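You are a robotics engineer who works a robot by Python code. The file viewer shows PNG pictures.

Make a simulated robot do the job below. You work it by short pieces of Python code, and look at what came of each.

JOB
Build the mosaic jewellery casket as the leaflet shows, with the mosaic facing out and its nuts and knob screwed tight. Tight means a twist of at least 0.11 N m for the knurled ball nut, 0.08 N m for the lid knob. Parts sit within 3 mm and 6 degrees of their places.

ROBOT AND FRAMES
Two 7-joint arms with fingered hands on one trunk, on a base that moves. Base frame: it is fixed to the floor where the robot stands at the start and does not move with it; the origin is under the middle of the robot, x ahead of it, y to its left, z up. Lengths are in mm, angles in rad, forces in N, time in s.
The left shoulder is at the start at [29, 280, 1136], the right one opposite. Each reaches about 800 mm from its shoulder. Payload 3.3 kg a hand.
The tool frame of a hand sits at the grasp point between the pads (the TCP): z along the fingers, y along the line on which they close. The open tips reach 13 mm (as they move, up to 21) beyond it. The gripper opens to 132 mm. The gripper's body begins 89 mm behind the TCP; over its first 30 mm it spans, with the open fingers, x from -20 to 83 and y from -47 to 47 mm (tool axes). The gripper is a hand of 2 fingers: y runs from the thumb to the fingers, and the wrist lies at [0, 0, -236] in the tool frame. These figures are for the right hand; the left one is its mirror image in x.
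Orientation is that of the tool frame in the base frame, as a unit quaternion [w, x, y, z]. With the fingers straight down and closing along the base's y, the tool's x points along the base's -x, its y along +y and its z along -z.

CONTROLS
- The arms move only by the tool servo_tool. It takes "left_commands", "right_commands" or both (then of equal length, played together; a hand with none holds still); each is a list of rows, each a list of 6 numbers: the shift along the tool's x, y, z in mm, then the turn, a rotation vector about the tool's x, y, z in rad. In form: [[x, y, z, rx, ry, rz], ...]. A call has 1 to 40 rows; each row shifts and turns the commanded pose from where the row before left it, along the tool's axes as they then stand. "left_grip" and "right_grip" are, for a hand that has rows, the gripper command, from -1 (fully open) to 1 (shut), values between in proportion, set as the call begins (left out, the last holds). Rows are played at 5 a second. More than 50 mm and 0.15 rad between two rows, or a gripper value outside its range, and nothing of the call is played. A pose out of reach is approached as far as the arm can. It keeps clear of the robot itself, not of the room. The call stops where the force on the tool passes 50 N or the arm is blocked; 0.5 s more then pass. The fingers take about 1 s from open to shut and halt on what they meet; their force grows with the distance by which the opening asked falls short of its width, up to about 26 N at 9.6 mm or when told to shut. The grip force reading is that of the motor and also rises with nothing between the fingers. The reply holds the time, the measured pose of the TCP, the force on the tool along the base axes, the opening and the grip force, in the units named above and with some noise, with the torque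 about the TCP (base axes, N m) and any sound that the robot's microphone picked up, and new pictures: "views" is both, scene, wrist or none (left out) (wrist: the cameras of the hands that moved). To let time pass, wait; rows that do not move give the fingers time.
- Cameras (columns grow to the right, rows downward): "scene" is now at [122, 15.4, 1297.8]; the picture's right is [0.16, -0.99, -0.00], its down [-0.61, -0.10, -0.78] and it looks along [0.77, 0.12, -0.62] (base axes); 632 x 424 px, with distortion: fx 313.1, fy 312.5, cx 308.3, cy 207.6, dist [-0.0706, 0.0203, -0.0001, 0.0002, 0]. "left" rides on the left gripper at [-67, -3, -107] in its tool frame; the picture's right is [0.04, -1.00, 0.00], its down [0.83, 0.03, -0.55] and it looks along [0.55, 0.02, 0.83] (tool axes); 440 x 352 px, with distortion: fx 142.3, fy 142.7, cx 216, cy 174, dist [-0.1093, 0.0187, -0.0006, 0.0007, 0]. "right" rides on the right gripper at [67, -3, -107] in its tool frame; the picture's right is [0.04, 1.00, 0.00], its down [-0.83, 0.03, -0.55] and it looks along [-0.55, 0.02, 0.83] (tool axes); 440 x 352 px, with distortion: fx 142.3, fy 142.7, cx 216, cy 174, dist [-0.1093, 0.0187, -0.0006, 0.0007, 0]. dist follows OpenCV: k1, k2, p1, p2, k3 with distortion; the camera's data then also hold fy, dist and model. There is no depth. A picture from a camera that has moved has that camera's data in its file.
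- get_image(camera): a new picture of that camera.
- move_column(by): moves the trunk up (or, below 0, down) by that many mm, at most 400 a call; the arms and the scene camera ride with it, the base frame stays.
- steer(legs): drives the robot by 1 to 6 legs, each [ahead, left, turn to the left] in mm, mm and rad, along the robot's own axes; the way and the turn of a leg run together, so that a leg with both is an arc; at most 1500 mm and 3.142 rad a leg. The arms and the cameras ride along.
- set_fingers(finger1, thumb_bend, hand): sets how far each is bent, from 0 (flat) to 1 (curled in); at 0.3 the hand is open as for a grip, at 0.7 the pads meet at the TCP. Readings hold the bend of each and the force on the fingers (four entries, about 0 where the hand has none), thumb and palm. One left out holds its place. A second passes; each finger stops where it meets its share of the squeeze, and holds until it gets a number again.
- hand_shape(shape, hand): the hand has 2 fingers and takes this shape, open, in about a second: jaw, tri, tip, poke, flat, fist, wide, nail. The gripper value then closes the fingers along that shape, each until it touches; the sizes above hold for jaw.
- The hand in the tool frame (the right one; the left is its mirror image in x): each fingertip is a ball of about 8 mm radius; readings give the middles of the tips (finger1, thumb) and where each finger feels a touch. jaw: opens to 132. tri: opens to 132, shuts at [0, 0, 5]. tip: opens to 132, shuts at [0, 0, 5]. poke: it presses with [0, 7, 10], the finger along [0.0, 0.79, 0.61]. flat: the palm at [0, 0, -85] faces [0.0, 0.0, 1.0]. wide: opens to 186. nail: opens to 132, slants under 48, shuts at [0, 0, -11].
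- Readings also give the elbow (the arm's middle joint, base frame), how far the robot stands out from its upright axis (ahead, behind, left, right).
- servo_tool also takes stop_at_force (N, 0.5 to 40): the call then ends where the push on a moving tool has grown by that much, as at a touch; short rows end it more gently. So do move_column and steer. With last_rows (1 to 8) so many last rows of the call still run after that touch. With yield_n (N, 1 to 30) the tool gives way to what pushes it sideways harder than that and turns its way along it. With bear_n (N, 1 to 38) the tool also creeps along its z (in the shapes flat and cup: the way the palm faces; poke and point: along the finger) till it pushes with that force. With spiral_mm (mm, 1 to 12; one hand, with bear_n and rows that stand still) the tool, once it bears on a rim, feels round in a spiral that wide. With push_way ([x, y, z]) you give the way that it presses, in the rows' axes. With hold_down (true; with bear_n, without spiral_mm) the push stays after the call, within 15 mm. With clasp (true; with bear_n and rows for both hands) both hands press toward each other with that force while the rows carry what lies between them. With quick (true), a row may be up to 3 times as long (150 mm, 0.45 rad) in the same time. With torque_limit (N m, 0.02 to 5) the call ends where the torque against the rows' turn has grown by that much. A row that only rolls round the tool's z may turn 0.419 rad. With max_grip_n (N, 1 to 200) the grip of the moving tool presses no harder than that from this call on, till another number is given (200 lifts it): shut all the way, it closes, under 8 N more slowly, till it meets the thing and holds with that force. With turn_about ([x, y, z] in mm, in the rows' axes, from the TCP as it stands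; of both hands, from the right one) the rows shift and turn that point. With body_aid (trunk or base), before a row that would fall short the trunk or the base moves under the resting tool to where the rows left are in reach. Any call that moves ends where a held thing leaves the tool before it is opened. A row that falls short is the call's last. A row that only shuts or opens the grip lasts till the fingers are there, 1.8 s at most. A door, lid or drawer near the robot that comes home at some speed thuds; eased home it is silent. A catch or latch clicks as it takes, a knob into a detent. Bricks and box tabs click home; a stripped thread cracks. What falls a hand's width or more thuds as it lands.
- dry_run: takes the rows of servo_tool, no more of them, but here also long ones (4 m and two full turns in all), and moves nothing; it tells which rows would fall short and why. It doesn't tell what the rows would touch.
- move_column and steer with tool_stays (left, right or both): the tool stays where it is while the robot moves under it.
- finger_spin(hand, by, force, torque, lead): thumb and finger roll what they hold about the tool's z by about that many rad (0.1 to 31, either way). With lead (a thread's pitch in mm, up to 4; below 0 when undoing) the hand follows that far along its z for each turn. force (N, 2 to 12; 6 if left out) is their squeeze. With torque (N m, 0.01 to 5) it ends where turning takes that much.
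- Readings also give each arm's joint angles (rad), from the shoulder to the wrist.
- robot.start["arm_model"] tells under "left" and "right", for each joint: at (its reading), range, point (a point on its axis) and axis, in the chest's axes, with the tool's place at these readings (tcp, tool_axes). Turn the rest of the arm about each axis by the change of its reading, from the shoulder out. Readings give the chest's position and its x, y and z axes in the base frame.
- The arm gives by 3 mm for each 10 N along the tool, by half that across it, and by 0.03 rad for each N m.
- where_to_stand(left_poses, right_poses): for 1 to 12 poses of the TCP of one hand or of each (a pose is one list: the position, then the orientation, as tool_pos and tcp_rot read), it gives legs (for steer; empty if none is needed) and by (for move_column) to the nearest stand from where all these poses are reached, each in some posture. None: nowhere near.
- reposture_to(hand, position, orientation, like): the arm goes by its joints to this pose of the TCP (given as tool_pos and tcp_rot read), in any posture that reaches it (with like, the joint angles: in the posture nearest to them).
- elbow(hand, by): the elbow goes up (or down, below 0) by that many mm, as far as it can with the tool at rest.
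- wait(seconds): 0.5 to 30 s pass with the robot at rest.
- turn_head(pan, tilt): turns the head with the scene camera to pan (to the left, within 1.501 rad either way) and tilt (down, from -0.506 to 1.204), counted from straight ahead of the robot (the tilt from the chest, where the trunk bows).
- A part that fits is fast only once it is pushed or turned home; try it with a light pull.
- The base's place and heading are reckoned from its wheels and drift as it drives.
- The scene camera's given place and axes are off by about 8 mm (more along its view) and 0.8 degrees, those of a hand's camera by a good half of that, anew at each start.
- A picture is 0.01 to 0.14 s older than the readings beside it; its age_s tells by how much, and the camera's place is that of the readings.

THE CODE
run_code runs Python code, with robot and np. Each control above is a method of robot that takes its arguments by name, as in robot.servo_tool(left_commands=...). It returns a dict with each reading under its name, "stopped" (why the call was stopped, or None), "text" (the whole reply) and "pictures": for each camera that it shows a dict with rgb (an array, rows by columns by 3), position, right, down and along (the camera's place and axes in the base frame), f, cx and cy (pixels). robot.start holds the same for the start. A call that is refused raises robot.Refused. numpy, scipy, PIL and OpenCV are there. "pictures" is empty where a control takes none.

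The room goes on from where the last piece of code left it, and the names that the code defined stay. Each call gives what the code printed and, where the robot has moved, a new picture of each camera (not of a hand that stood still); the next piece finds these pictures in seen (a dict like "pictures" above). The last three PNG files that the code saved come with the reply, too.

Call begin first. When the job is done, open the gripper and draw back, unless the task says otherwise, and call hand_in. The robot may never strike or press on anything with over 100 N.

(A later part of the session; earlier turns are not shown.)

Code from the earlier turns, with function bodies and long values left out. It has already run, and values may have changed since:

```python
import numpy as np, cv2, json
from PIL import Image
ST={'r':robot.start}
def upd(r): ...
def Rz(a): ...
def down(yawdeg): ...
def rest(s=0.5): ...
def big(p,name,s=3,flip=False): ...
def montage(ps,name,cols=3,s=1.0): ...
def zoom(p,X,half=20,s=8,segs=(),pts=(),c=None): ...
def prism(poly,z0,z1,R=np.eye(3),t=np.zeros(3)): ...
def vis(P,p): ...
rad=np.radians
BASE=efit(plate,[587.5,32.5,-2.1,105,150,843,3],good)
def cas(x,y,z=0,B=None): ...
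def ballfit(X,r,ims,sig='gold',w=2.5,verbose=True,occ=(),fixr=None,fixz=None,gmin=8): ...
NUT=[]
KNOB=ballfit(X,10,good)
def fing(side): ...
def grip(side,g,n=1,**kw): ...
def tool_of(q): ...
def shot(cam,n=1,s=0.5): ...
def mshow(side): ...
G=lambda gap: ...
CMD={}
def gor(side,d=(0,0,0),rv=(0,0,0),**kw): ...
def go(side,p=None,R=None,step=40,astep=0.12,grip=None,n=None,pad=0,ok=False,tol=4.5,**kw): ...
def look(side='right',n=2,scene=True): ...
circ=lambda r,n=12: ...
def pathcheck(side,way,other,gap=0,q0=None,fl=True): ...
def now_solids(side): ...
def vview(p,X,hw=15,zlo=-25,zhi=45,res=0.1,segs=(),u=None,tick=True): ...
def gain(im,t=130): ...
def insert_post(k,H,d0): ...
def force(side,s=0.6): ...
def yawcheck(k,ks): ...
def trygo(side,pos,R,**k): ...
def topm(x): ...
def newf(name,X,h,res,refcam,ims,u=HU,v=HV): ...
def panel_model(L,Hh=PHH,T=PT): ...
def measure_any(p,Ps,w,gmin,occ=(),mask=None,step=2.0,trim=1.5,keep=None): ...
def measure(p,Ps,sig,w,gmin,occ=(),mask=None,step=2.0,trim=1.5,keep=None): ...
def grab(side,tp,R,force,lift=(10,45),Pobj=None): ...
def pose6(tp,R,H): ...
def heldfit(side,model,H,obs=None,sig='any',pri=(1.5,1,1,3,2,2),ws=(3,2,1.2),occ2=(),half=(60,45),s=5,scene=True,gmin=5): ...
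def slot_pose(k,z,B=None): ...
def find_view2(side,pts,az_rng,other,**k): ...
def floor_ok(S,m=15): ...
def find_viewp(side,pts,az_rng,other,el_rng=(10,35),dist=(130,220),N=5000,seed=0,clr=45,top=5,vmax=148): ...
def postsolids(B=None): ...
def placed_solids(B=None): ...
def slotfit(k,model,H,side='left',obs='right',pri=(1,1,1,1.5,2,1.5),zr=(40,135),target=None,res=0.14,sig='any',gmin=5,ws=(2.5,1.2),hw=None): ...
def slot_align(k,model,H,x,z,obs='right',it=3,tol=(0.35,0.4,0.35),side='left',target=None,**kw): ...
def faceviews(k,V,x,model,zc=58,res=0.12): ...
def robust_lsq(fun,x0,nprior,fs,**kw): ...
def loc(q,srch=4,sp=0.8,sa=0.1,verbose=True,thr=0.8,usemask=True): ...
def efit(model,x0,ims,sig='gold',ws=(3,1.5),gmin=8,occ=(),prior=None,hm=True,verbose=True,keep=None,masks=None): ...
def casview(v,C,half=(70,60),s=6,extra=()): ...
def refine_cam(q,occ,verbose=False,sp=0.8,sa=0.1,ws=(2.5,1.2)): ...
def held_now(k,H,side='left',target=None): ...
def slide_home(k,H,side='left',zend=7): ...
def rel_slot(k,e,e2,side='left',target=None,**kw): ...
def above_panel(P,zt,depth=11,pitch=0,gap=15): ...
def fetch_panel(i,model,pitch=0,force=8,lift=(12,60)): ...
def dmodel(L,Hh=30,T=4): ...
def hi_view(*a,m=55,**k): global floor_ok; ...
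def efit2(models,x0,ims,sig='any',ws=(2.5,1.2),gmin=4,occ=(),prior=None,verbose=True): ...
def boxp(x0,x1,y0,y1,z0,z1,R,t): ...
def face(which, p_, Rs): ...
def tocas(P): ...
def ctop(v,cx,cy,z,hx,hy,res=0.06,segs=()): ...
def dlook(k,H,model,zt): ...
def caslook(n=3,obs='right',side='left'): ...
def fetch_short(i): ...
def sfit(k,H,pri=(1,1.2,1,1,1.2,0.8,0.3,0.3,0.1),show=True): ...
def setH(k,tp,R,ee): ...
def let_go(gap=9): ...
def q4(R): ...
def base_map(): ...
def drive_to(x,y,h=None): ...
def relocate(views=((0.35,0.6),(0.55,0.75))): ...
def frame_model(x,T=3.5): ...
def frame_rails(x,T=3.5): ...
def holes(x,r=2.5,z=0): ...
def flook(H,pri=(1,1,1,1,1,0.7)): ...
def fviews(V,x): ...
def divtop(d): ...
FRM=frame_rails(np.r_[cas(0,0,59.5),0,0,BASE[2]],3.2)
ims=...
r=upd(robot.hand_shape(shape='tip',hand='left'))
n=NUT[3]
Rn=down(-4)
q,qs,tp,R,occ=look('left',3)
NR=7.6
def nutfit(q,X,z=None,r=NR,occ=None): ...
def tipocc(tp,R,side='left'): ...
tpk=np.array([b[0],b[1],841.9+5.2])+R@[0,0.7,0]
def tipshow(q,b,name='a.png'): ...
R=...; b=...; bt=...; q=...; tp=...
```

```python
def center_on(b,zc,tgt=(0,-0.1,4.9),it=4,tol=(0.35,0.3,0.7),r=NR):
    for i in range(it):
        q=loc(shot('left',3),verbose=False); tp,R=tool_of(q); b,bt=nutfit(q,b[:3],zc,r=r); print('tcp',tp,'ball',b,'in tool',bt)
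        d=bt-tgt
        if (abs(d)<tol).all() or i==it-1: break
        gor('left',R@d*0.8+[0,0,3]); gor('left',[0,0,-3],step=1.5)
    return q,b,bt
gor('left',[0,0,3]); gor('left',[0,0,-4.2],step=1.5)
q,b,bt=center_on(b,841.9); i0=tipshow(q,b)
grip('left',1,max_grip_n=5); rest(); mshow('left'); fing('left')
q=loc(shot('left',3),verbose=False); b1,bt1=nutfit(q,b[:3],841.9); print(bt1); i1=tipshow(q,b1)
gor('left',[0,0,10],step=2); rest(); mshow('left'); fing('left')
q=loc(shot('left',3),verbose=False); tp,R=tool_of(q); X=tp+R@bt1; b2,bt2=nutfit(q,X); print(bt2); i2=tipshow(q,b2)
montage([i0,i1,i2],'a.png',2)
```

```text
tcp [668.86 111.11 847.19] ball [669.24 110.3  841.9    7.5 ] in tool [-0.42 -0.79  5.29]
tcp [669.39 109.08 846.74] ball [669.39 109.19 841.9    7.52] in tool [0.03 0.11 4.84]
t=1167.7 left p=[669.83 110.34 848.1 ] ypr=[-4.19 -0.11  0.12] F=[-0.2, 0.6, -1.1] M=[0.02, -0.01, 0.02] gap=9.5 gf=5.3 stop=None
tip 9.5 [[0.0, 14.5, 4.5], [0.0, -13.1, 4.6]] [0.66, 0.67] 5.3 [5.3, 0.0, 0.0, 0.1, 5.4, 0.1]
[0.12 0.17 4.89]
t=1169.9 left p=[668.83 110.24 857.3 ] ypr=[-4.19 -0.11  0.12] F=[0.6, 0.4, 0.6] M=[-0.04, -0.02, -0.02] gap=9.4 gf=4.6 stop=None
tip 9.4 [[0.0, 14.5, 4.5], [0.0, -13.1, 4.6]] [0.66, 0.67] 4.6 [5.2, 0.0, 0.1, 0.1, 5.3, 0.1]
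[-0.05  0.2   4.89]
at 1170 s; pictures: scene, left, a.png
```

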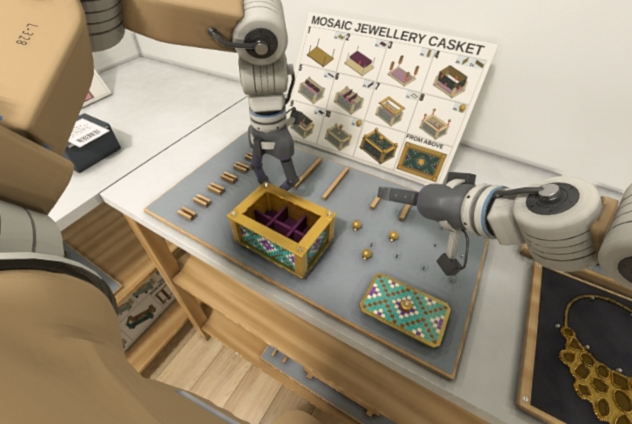

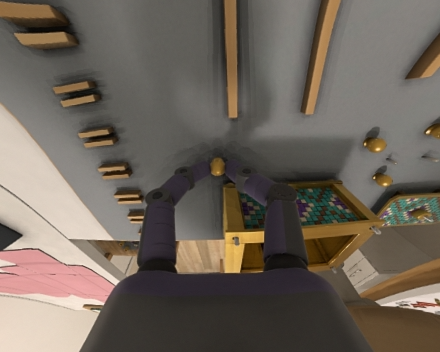

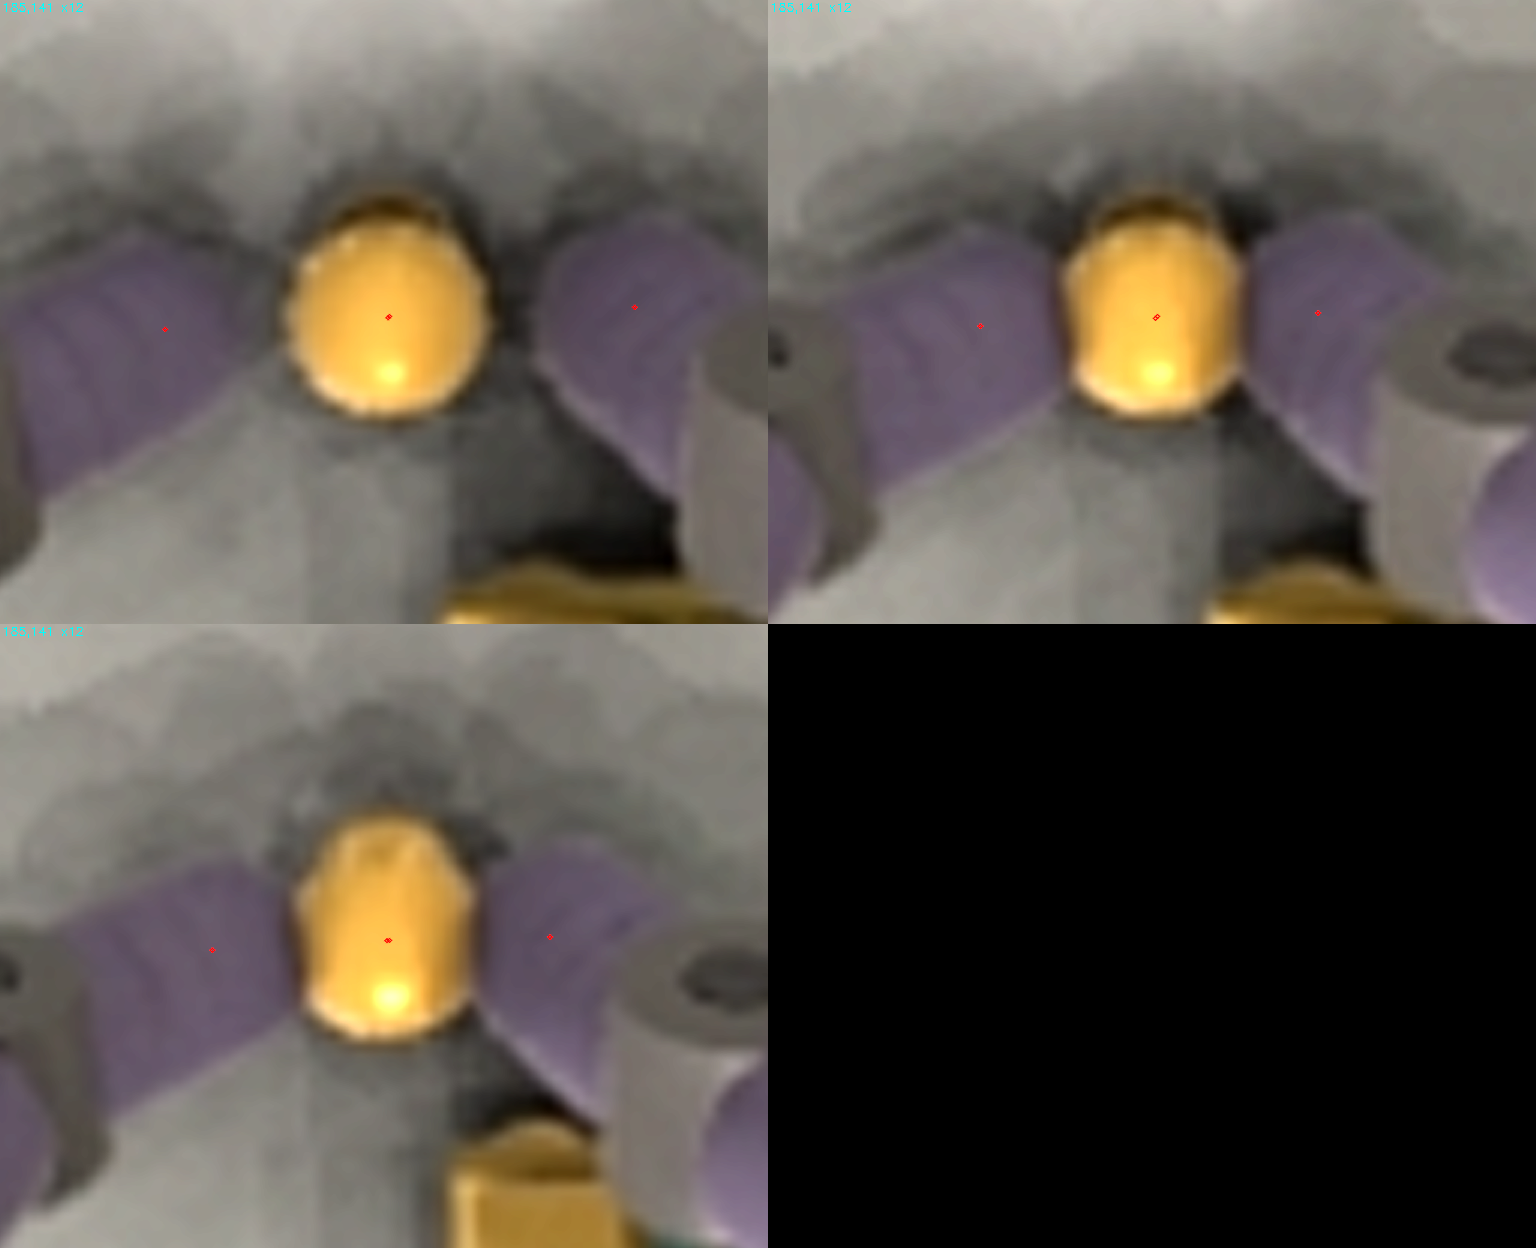

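```python
BT=np.array([0.05,0.2,4.9])
gor('left',[0,0,95],step=10)
rod=cas(-43,-66,67.5); print(rod)
way=[(np.array([620,70,960.]),down(60)),(np.array([580,30,960.]),down(130)),(np.array([550,0,960.]),down(190)),(np.array([rod[0],rod[1],955]),down(239))]
print(pathcheck('left',way,now_solids('right'),fl=False))
for p,R_ in way:
    trygo('left',p,R_,step=15,astep=0.12); print(ST['r']['left_joint angles'])
upd(robot.turn_head(pan=0.75,tilt=0.9))
q,qs,tp,R,occ=look('left',3); qr=loc(shot('right',3,0),usemask=False,verbose=False); print(tp)
montage([gain(zoom(q,cas(0,0,60),(110,90),3,[s for m in FRM for s in vis(m,q)])),gain(zoom(qs,cas(0,0,60),(70,54),5,[s for m in FRM for s in vis(m,qs)])),gain(zoom(qr,cas(-20,-66,70),(60,54),5,[s for m in FRM for s in vis(m,qr)]))],'a.png',3)
```

```text
[533.33 -25.52 911.26]
path clearance 67 floor ok True ik err 0.3
True
[2.414, 0.808, -2.225, 1.892, -1.379, 0.476, -0.944]
[2.454, 0.766, -2.18, 2.112, -1.292, 0.494, 0.559]
[2.423, 0.726, -2.063, 2.244, -1.267, 0.492, 1.817]
[2.367, 0.66, -1.979, 2.292, -1.244, 0.48, 2.81]
[533.33 -25.67 953.62]
at 1183 s; pictures: scene, left
```

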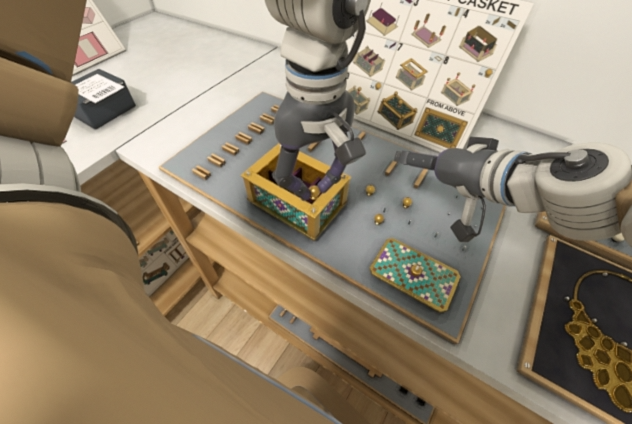

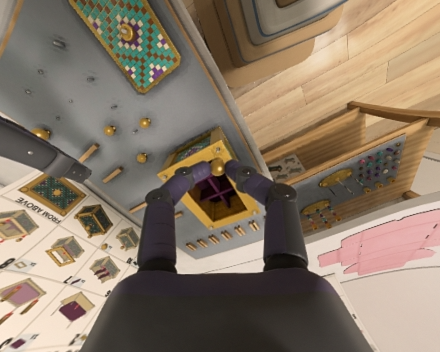

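```python
_montage=montage
def montage(ims,name,cols):
    _montage(ims,name,cols); im=Image.open(name)
    if max(im.size)>1900:
        s=1900/max(im.size); im.resize((int(im.size[0]*s),int(im.size[1]*s)),Image.LANCZOS).save(name)
go('left',[rod[0],rod[1],936.5],down(239),step=5)
def nutsegs(C,R):
    o=[]; ang=np.linspace(0,2*np.pi,17)
    for r_,z in((5.3,11.3),):
        P=[C+R@[r_*np.cos(a),r_*np.sin(a),z] for a in ang]; o+=[(P[i],P[i+1],(255,0,0)) for i in range(16)]
    return o+[(C-R@[0,0,8],C+R@[0,0,12],(255,0,0))]
def nlook(k,BT,show=True,hw=14):
    q,qs,tp,R,occ=look('left',3); qr=loc(shot('right',3,0),usemask=False,verbose=False); V=[q,qs,qr]
    C=tp+R@BT; P=cas(*k,67.5); print('nut-rod',C-P,'tool tilt',np.degrees(R[:2,2]),'F',ST['r']['left_force'])
    segs=nutsegs(C,R)+[(cas(*k,59.5),P,(0,255,0))]
    ims=[gain(vview(v,P,hw,-14,34,0.09,sg)) for sg in(segs,()) for v in V]
    montage(ims,'a.png',6)
    return V,tp,R
V,tp,R=nlook((-43,-66),BT)
montage([gain(zoom(v,cas(-20,-40,60),h,s,[s_ for m in FRM for s_ in vis(m,v)])) for v,h,s in zip(V,[(75,68),(60,54),(60,54)],[4,5,5])],'b.png',3)
```

```text
nut-rod [ 0.01  0.09 19.89] tool tilt [ 0.08 -0.05] F [-0.1, -1.1, -0.4]
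at 1185 s; pictures: scene, left, a.png, b.png
```

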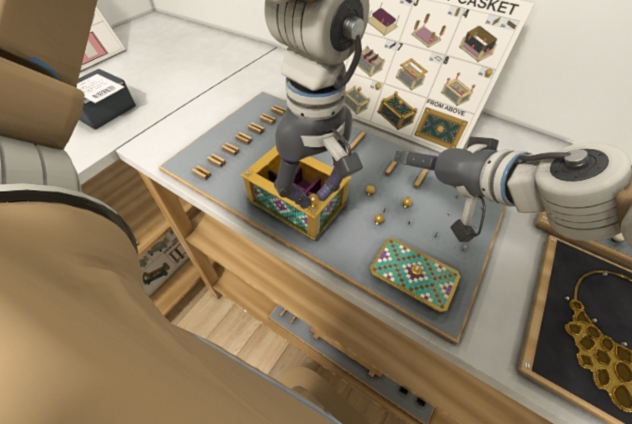

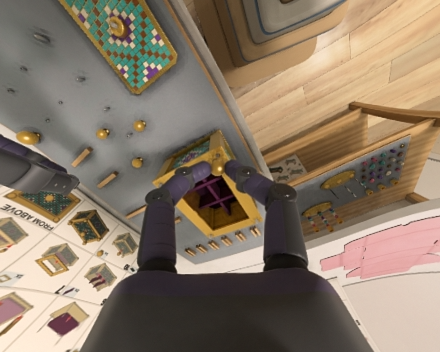

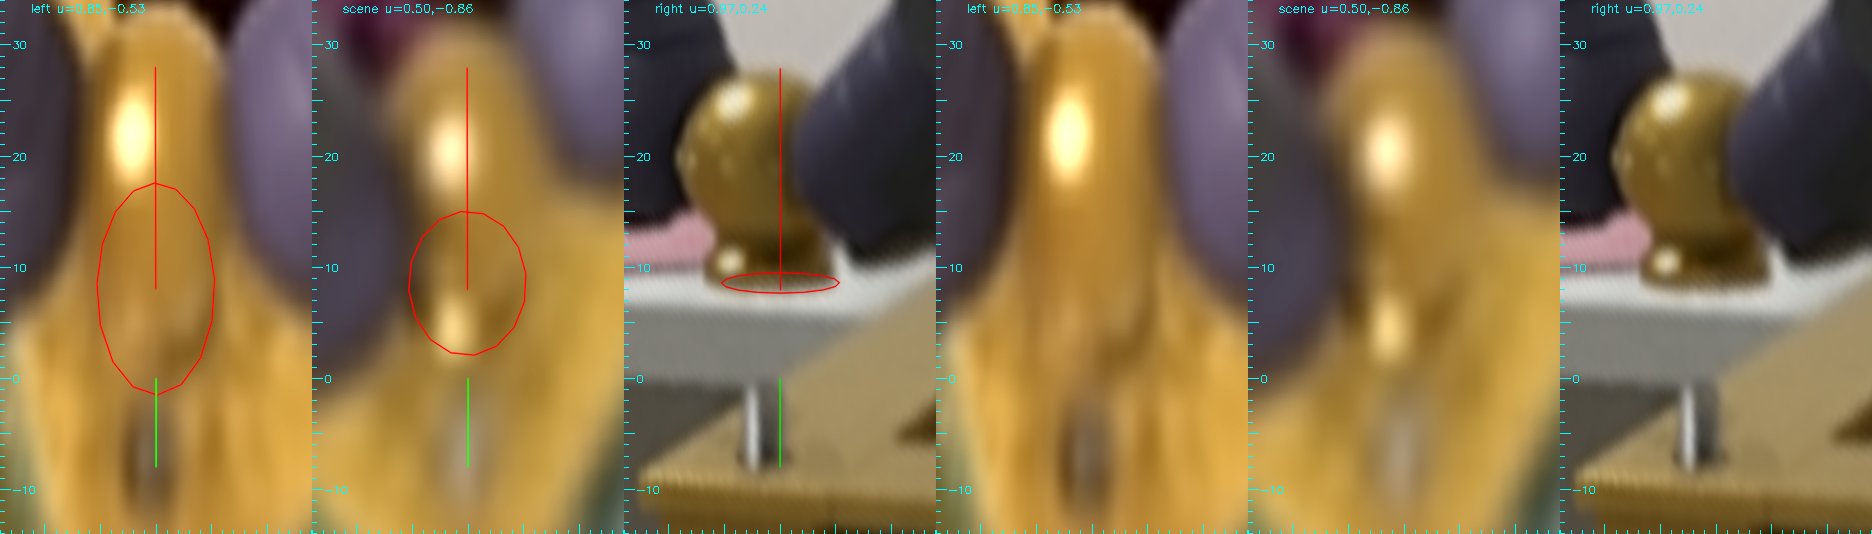

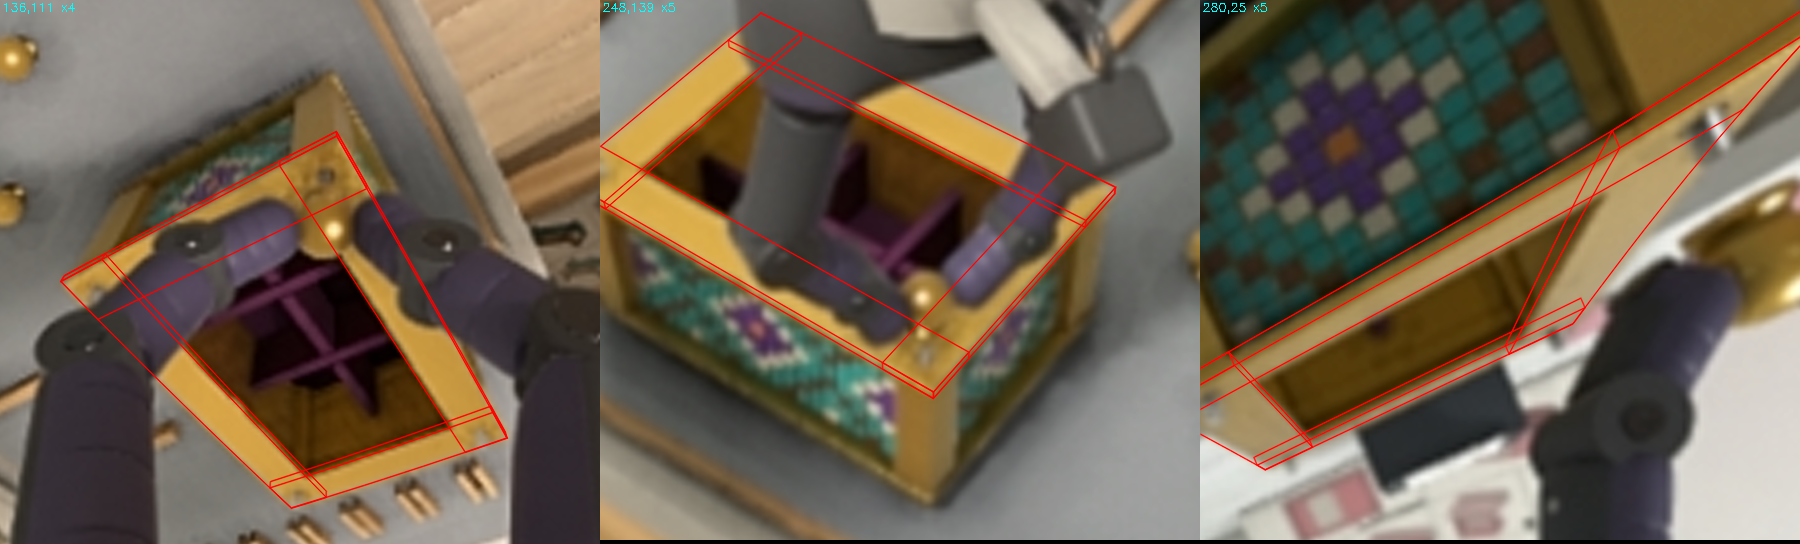

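```python
gor('left',[-0.45,0.15,-6.5],step=1.5,stop_at_force=2)
V,tp,R=nlook((-43,-66),BT)
P=cas(-43,-66,67.5)
montage([gain(vview(V[2],P,14,-12,24,0.04))],'b.png',1)
```

```text
nut-rod [-0.57  0.1  13.14] tool tilt [0.08 0.  ] F [-0.6, 0.8, -0.1]
at 1187 s; pictures: scene, left, a.png, b.png
```

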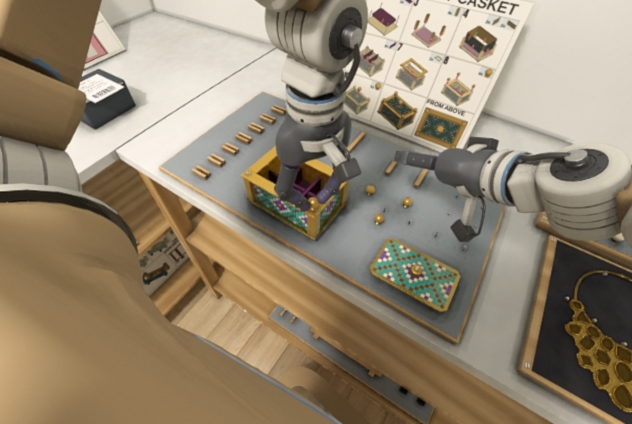

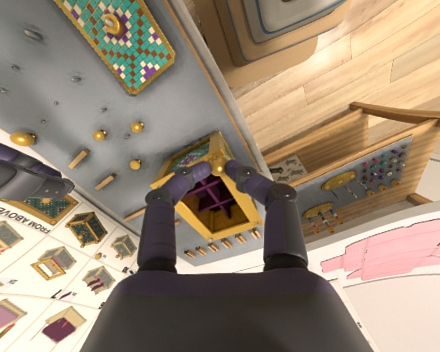

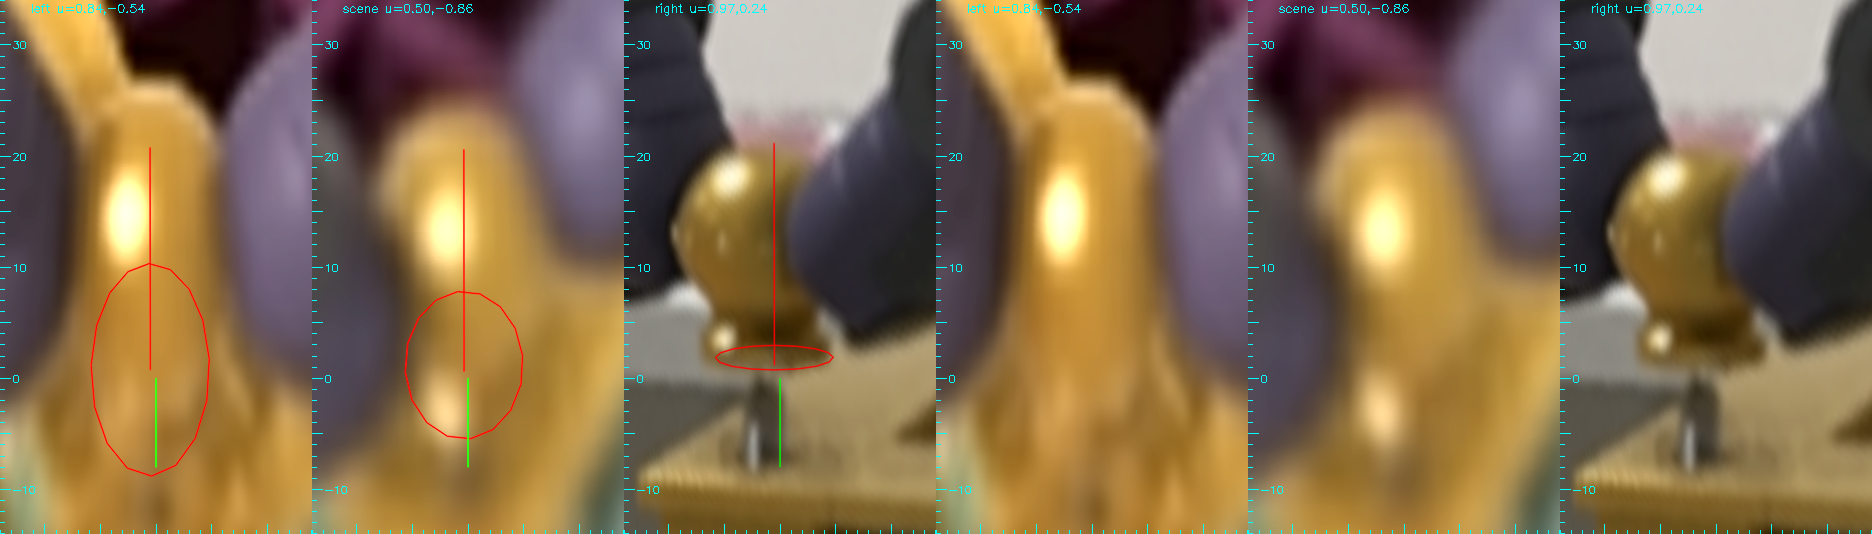

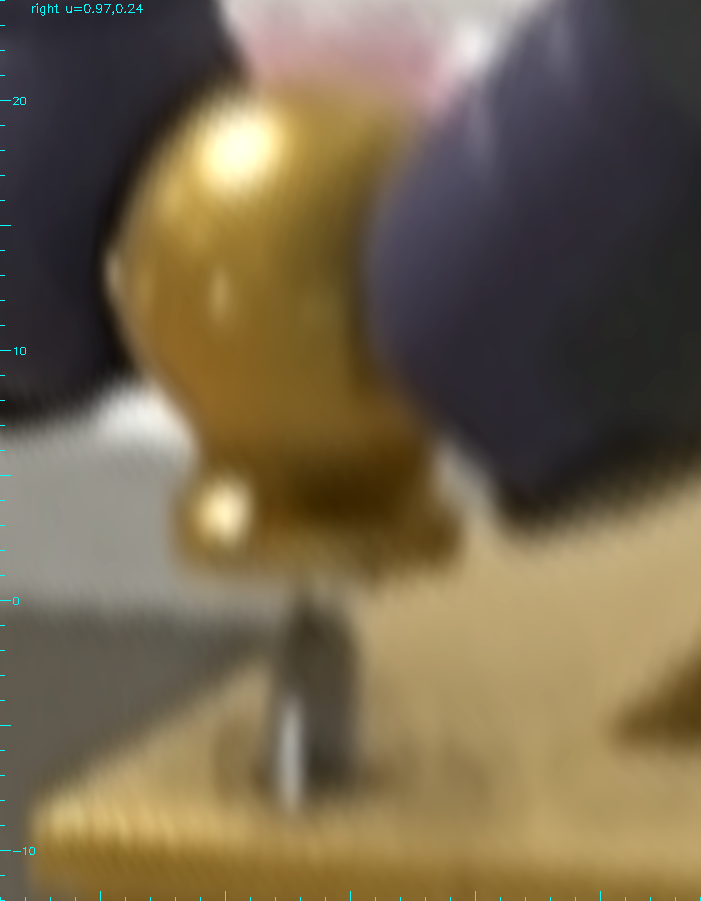

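```python
for i in range(12):
    gor('left',[0,0,-0.7]); f=force('left',0.8); print(i,f)
    if f[2]>1.8: break
V,tp,R=nlook((-43,-66),BT)
montage([gain(vview(V[2],P,14,-12,24,0.04))],'b.png',1)
```

```text
0 [-0.3  0.3  0.4]
1 [-0.5 -0.6 -0.9]
2 [-0.6  0.3 -0.5]
3 [ 0.3 -0.1  0.4]
4 [-0.4  0.2 -1.2]
5 [-0.2  0.1 -0.8]
6 [-1.1 -0.3  0.2]
7 [-0.4  0.2 -0.9]
8 [-0.2 -0.9  0. ]
9 [-1.2  0.4 -1.3]
10 [-2.2 -0.9  1.4]
11 [-2.  -1.1  2.2]
nut-rod [-0.5   0.04  5.51] tool tilt [ 0.14 -0.05] F [-1.6, -1.3, 2.6]
at 1202 s; pictures: scene, left, a.png, b.png
```

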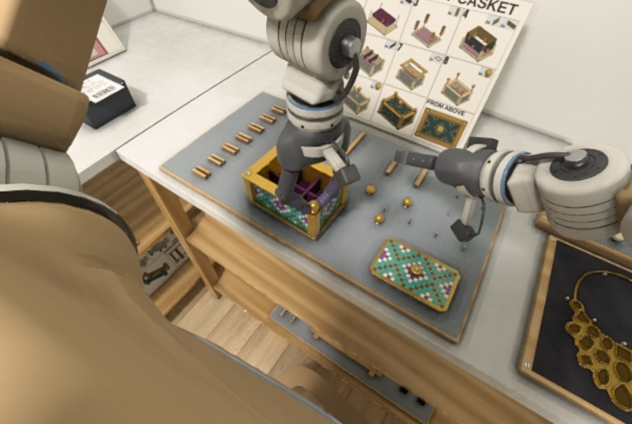

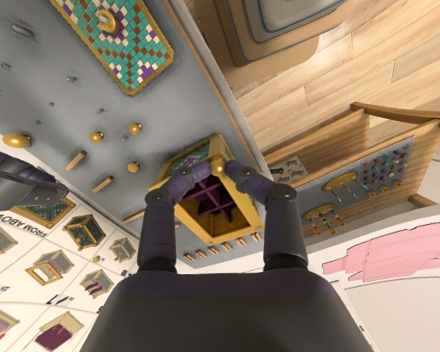

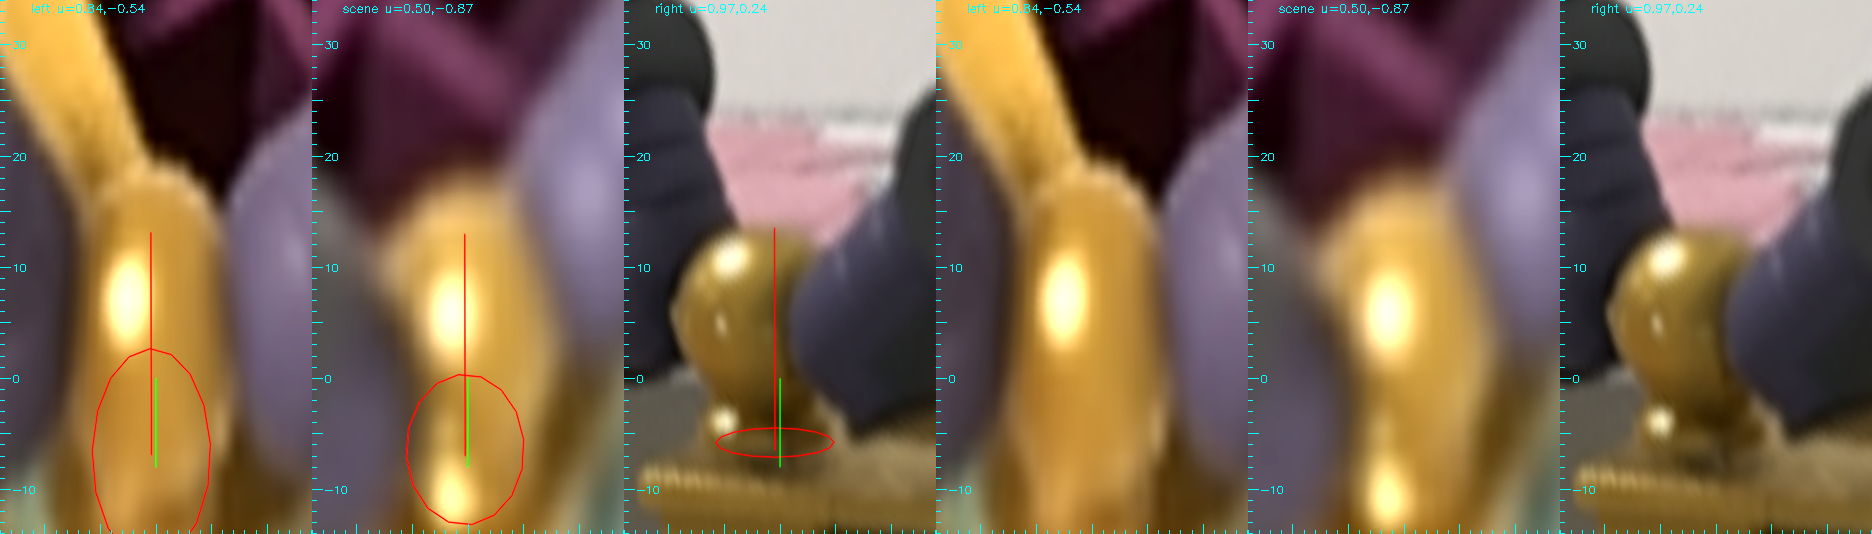

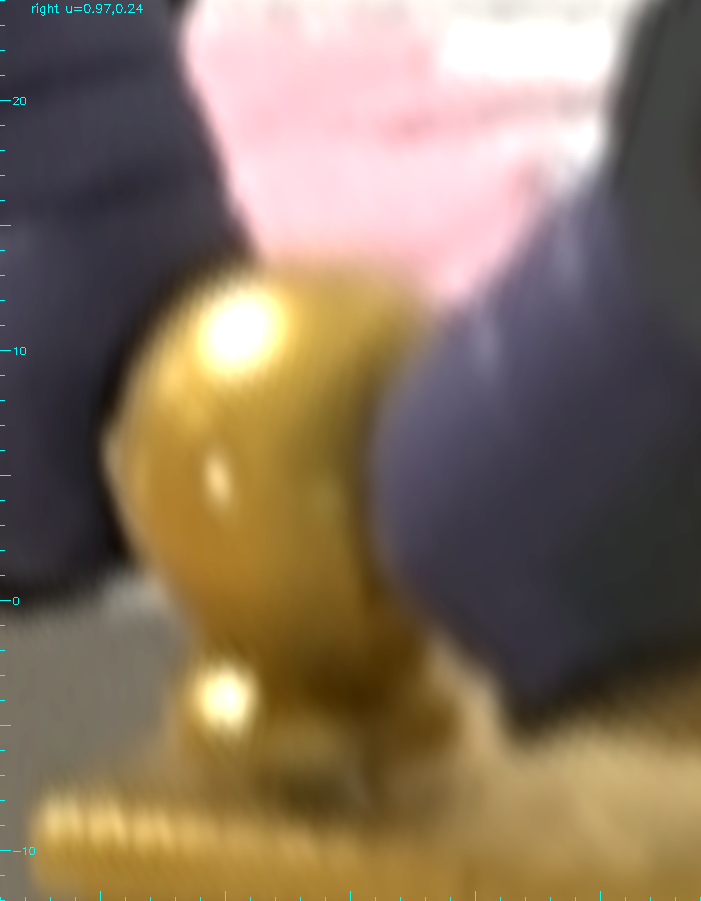

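```python
def fm(side='left',s=1.0,n=1):
    F_=[];M_=[]
    for i in range(n):
        r=rest(s); F_.append(r.get(side+'_mean force',r[side+'_force'])); M_.append(r[side+'_moment'])
    return np.mean(F_,0),np.mean(M_,0)
print([k for k in ST['r'].keys()])
gor('left',[-0.25,-0.15,0]); print(fm())
def twist(deg,dz=0,lim=0.1,astep=0.1,side='left',**kw):
    p,R=CMD[side]
    r=go(side,p+[0,0,dz],Rz(rad(-deg))@R,astep=astep,torque_limit=lim,ok=True,**kw)
    return r
for i in range(4):
    r=twist(30,-0.1); f,m=fm(); print(i,r['stopped'],r.get('sound'),'F',f,'M',m,ST['r']['left_finger_gap'])
    if r['stopped']: break
    lat=np.where(abs(f[:2])>0.8,f[:2]*0.12,0); dz=-0.25 if f[2]<1.2 else (0.2 if f[2]>3.5 else 0)
    if abs(lat).max()>0 or dz: gor('left',[lat[0],lat[1],dz])
V,tp,R=nlook((-43,-66),BT)
montage([gain(vview(V[2],P,14,-12,24,0.04))],'b.png',1)
```

```text
['stopped', 'text', 't', 'left_tool_pos', 'left_tcp_rot', 'left_force', 'left_mean force', 'left_moment', 'left_finger_gap', 'left_grasp_force', 'left_shape', 'left_bend', 'left_finger forces', 'left_fingertips', 'left_touch', 'left_joint angles', 'left_elbow', 'right_tool_pos', 'right_tcp_rot', 'right_force', 'right_mean force', 'right_moment', 'right_finger_gap', 'right_grasp_force', 'right_shape', 'right_bend', 'right_finger forces', 'right_fingertips', 'right_joint angles', 'right_elbow', 'trunk travel left (down, up)', 'robot x, y, heading', 'stands out', 'chest position', 'chest axes', 'head pan, tilt', 'pictures']
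(array([-0.33,  0.4 ,  1.9 ]), array([ 0.05, -0.03, -0.01]))
0 None None F [1.18 1.28 1.73] M [-0.01 -0.04  0.05] 10.9
1 None None F [ 1.87 -1.73  1.52] M [-0.06  0.04  0.06] 10.8
2 None None F [1.16 0.1  3.9 ] M [ 0.   -0.04  0.01] 10.8
3 None None F [ 0.4  -1.82  1.26] M [-0.01  0.    0.06] 11.3
nut-rod [0.23 0.45 4.35] tool tilt [-0.05 -0.15] F [0.5, 0.6, 1.2]
at 1216 s; pictures: scene, left, a.png, b.png
```

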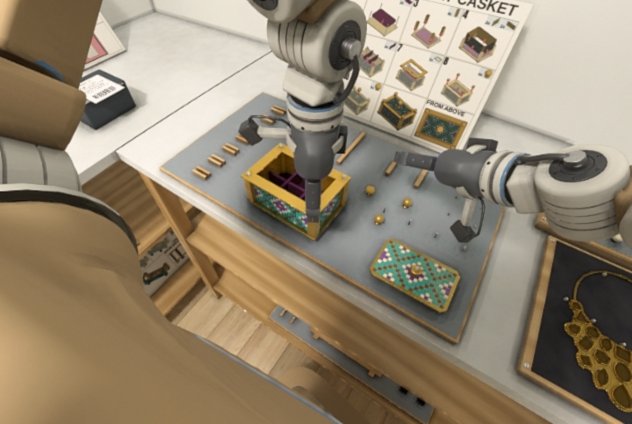

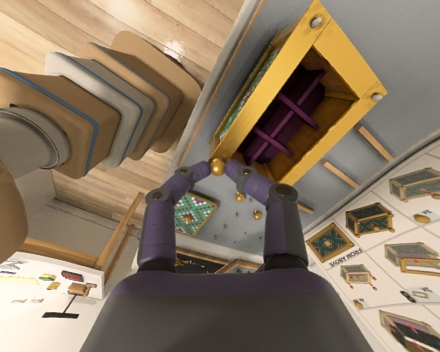

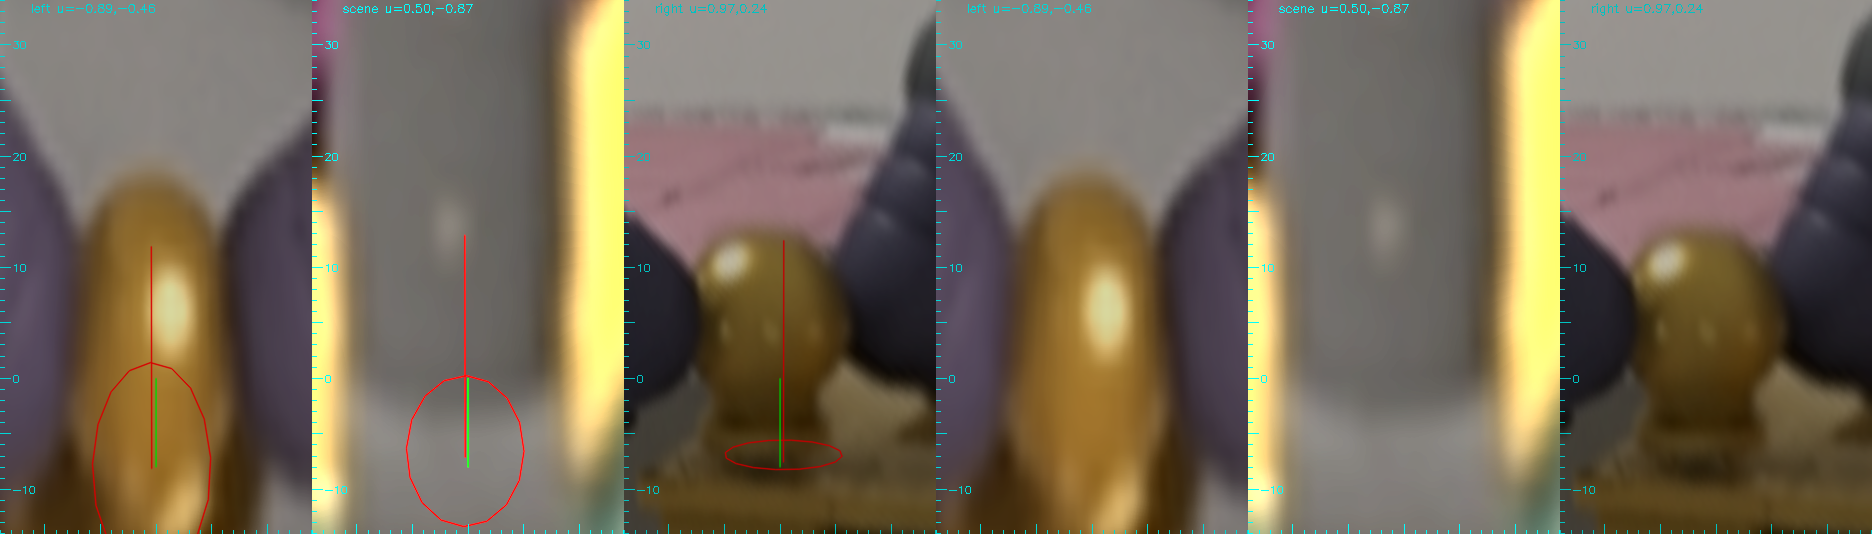

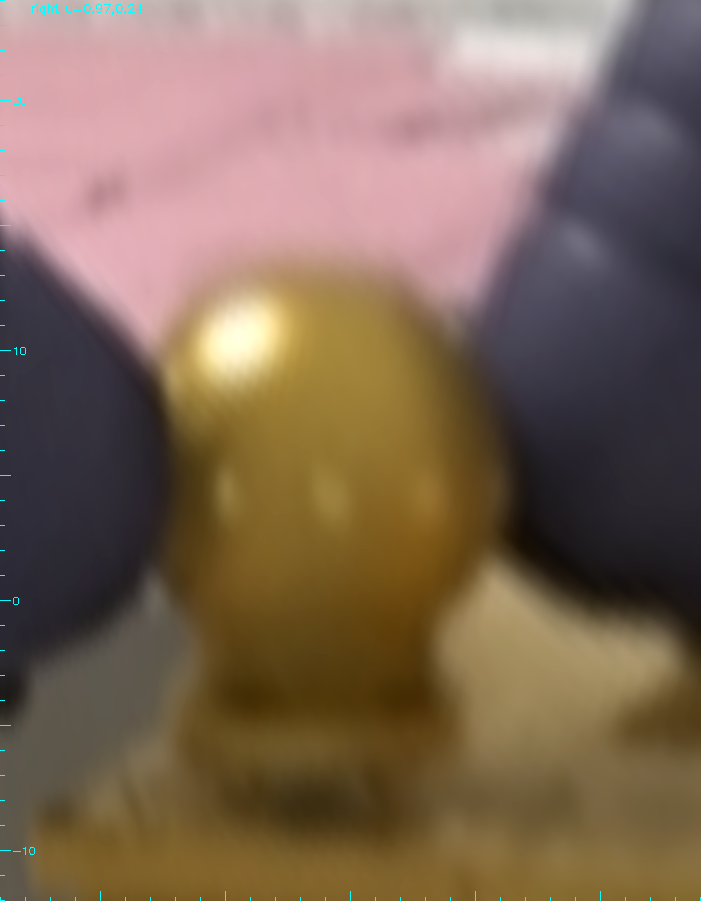

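```python
def hl(q,P,box=(-9,1,6,14),res=0.05):
    im=vview(q,P,14,-12,24,res,tick=False).astype(float); g=im[...,2]*0.6+im[...,1]*0.4
    c0,c1=int((box[0]+14)/res),int((box[1]+14)/res); r0,r1=int((24-box[3])/res),int((24-box[2])/res)
    s=g[r0:r1,c0:c1]; i,j=np.unravel_index(cv2.GaussianBlur(s,(0,0),12).argmax(),s.shape)
    yy,xx=np.mgrid[:s.shape[0],:s.shape[1]]; m=np.hypot(yy-i,xx-j)<2.6/res
    w=np.clip(s-(0.5*s[i,j]+0.5*np.median(s[m])),0,None)*m
    return np.round([(w*xx).sum()/w.sum()*res+box[0],box[3]-(w*yy).sum()/w.sum()*res],2)
QR=V[2]
def rshot(n=3):
    q=dict(QR); q['rgb']=shot('right',n,0)['rgb']; return q
print(hl(rshot(),P,(-7,-2,7,13)))
grip('left',1,max_grip_n=8)
for i in range(6):
    r=twist(31,-0.1); f,m=fm(); print(i,r['stopped'],r.get('sound'),'F',f,'M',m,ST['r']['left_finger_gap'],hl(rshot(),P,(-7,-2,7,13)),ST['r']['left_joint angles'][6])
    if r['stopped']: break
    lat=np.where(abs(f[:2])>0.8,f[:2]*0.1,0); dz=-0.2 if f[2]<0.5 else (0.2 if f[2]>3 else 0)
    if abs(lat).max()>0 or dz: gor('left',[lat[0],lat[1],dz])
montage([gain(vview(rshot(),P,14,-12,24,0.04))],'b.png',1)
```

```text
[-4.47 10.51]
0 None None F [-1.9  -1.68  0.77] M [-0.05  0.    0.04] 10.7 [-6.53 12.53] 0.19
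1 None None F [-0.78 -2.85 -0.85] M [-0.02 -0.03  0.02] 10.7 [-4.38 10.4 ] -0.349
2 None None F [-2.11 -0.98  0.58] M [0.   0.   0.01] 10.7 [-6.8  9.3] -0.881
3 None None F [ 0.57  0.29 -0.75] M [ 0.02  0.01 -0.02] 10.1 [-2.21 11.91] -1.421
4 None None F [1.38 1.09 0.9 ] M [0.02 0.01 0.02] 10.2 [-4.35 10.31] -1.96
5 None None F [0.93 1.1  1.2 ] M [ 0.03 -0.01 -0.01] 10.2 [-4.38 10.21] -2.505
at 1234 s; pictures: scene, left, b.png
```

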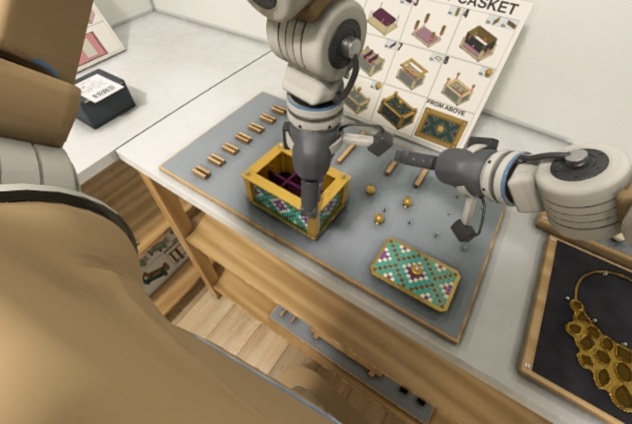

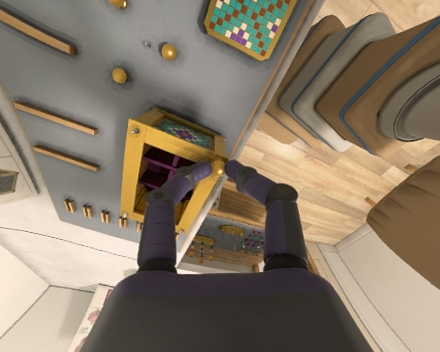

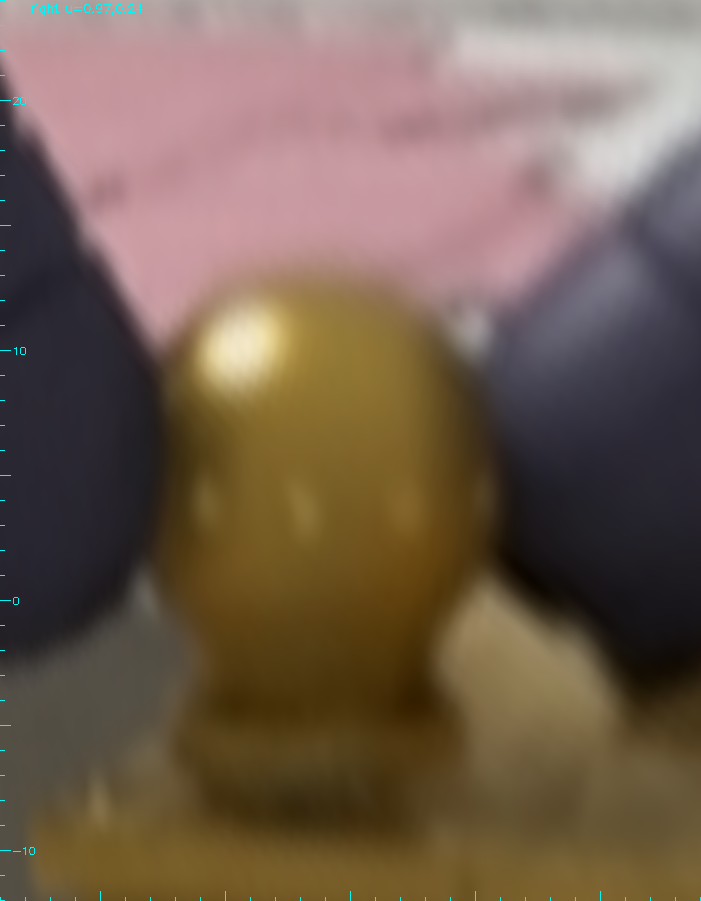

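```python
def yaw_now(side='left'):
    R=CMD[side][1]; return np.degrees(np.arctan2(-R[1,0],-R[0,0]))
def rewind(deg,gap=25,side='left'):
    grip(side,G(gap)); rest()
    p,R=CMD[side]; n=int(np.ceil(deg/110))
    for i in range(n): go(side,p,Rz(rad(deg/n))@CMD[side][1],astep=0.14)
    rest()
def relax(side='left',fz=(0.0,2.5),n=1):
    for i in range(n):
        f,m=fm(side,0.8)
        lat=np.where(abs(f[:2])>0.8,f[:2]*0.1,0); dz=-0.2 if f[2]<fz[0]-0.8 else (0.25 if f[2]>fz[1] else 0)
        if abs(lat).max()>0 or dz: gor(side,[lat[0],lat[1],dz])
    return f,m
def stroke(total=300,step=50,force=8,pitch=0.7,lim=0.09,side='left'):
    grip(side,1,max_grip_n=force); relax(side,n=2); done=0
    while done<total-1:
        d=min(step,total-done); y0=ST['r'][side+'_joint angles'][6]
        r=twist(d,-pitch*d/360,lim,side=side)
        if r['stopped']:
            f,m=fm(side); print('  STOP after',round(done+np.degrees(y0-ST['r'][side+'_joint angles'][6])),r['stopped'][:90],'F',f,'M',m); return True
        done+=d; f,m=relax(side); print('  ',done,'F',f,'M',m,ST['r'][side+'_finger_gap'])
    return False
rewind(300); print(hl(rshot(),P,(-7,-2,7,13)), ST['r']['left_joint angles'][6])
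q=loc(shot('left',3),verbose=False); tp,R=tool_of(q); print(tp-P); i0=tipshow(q,np.r_[P+[0,0,4.5]])
st=stroke()
montage([i0,gain(vview(rshot(),P,14,-12,24,0.055))],'b.png',2); print(hl(rshot(),P,(-7,-2,7,13)))
```

```text
[-4.42 10.12] 2.717
[-0.44  0.22  8.85]
   50 F [ 1.57  0.62 -0.02] M [-0.03  0.03  0.  ] 11.6
   100 F [-1.55 -0.6  -0.28] M [-0.02  0.    0.  ] 12.3
   150 F [-1.74 -2.2  -0.02] M [-0.01  0.04  0.02] 12.4
   200 F [-2.75 -0.94 -0.24] M [-0.04  0.    0.03] 12.2
   250 F [-2.39 -0.21  0.06] M [ 0.05 -0.02  0.01] 12.6
   300 F [ 0.62  0.84 -0.28] M [-0.03 -0.03  0.03] 11.7
[-4.31  9.65]
at 1268 s; pictures: scene, b.png
```

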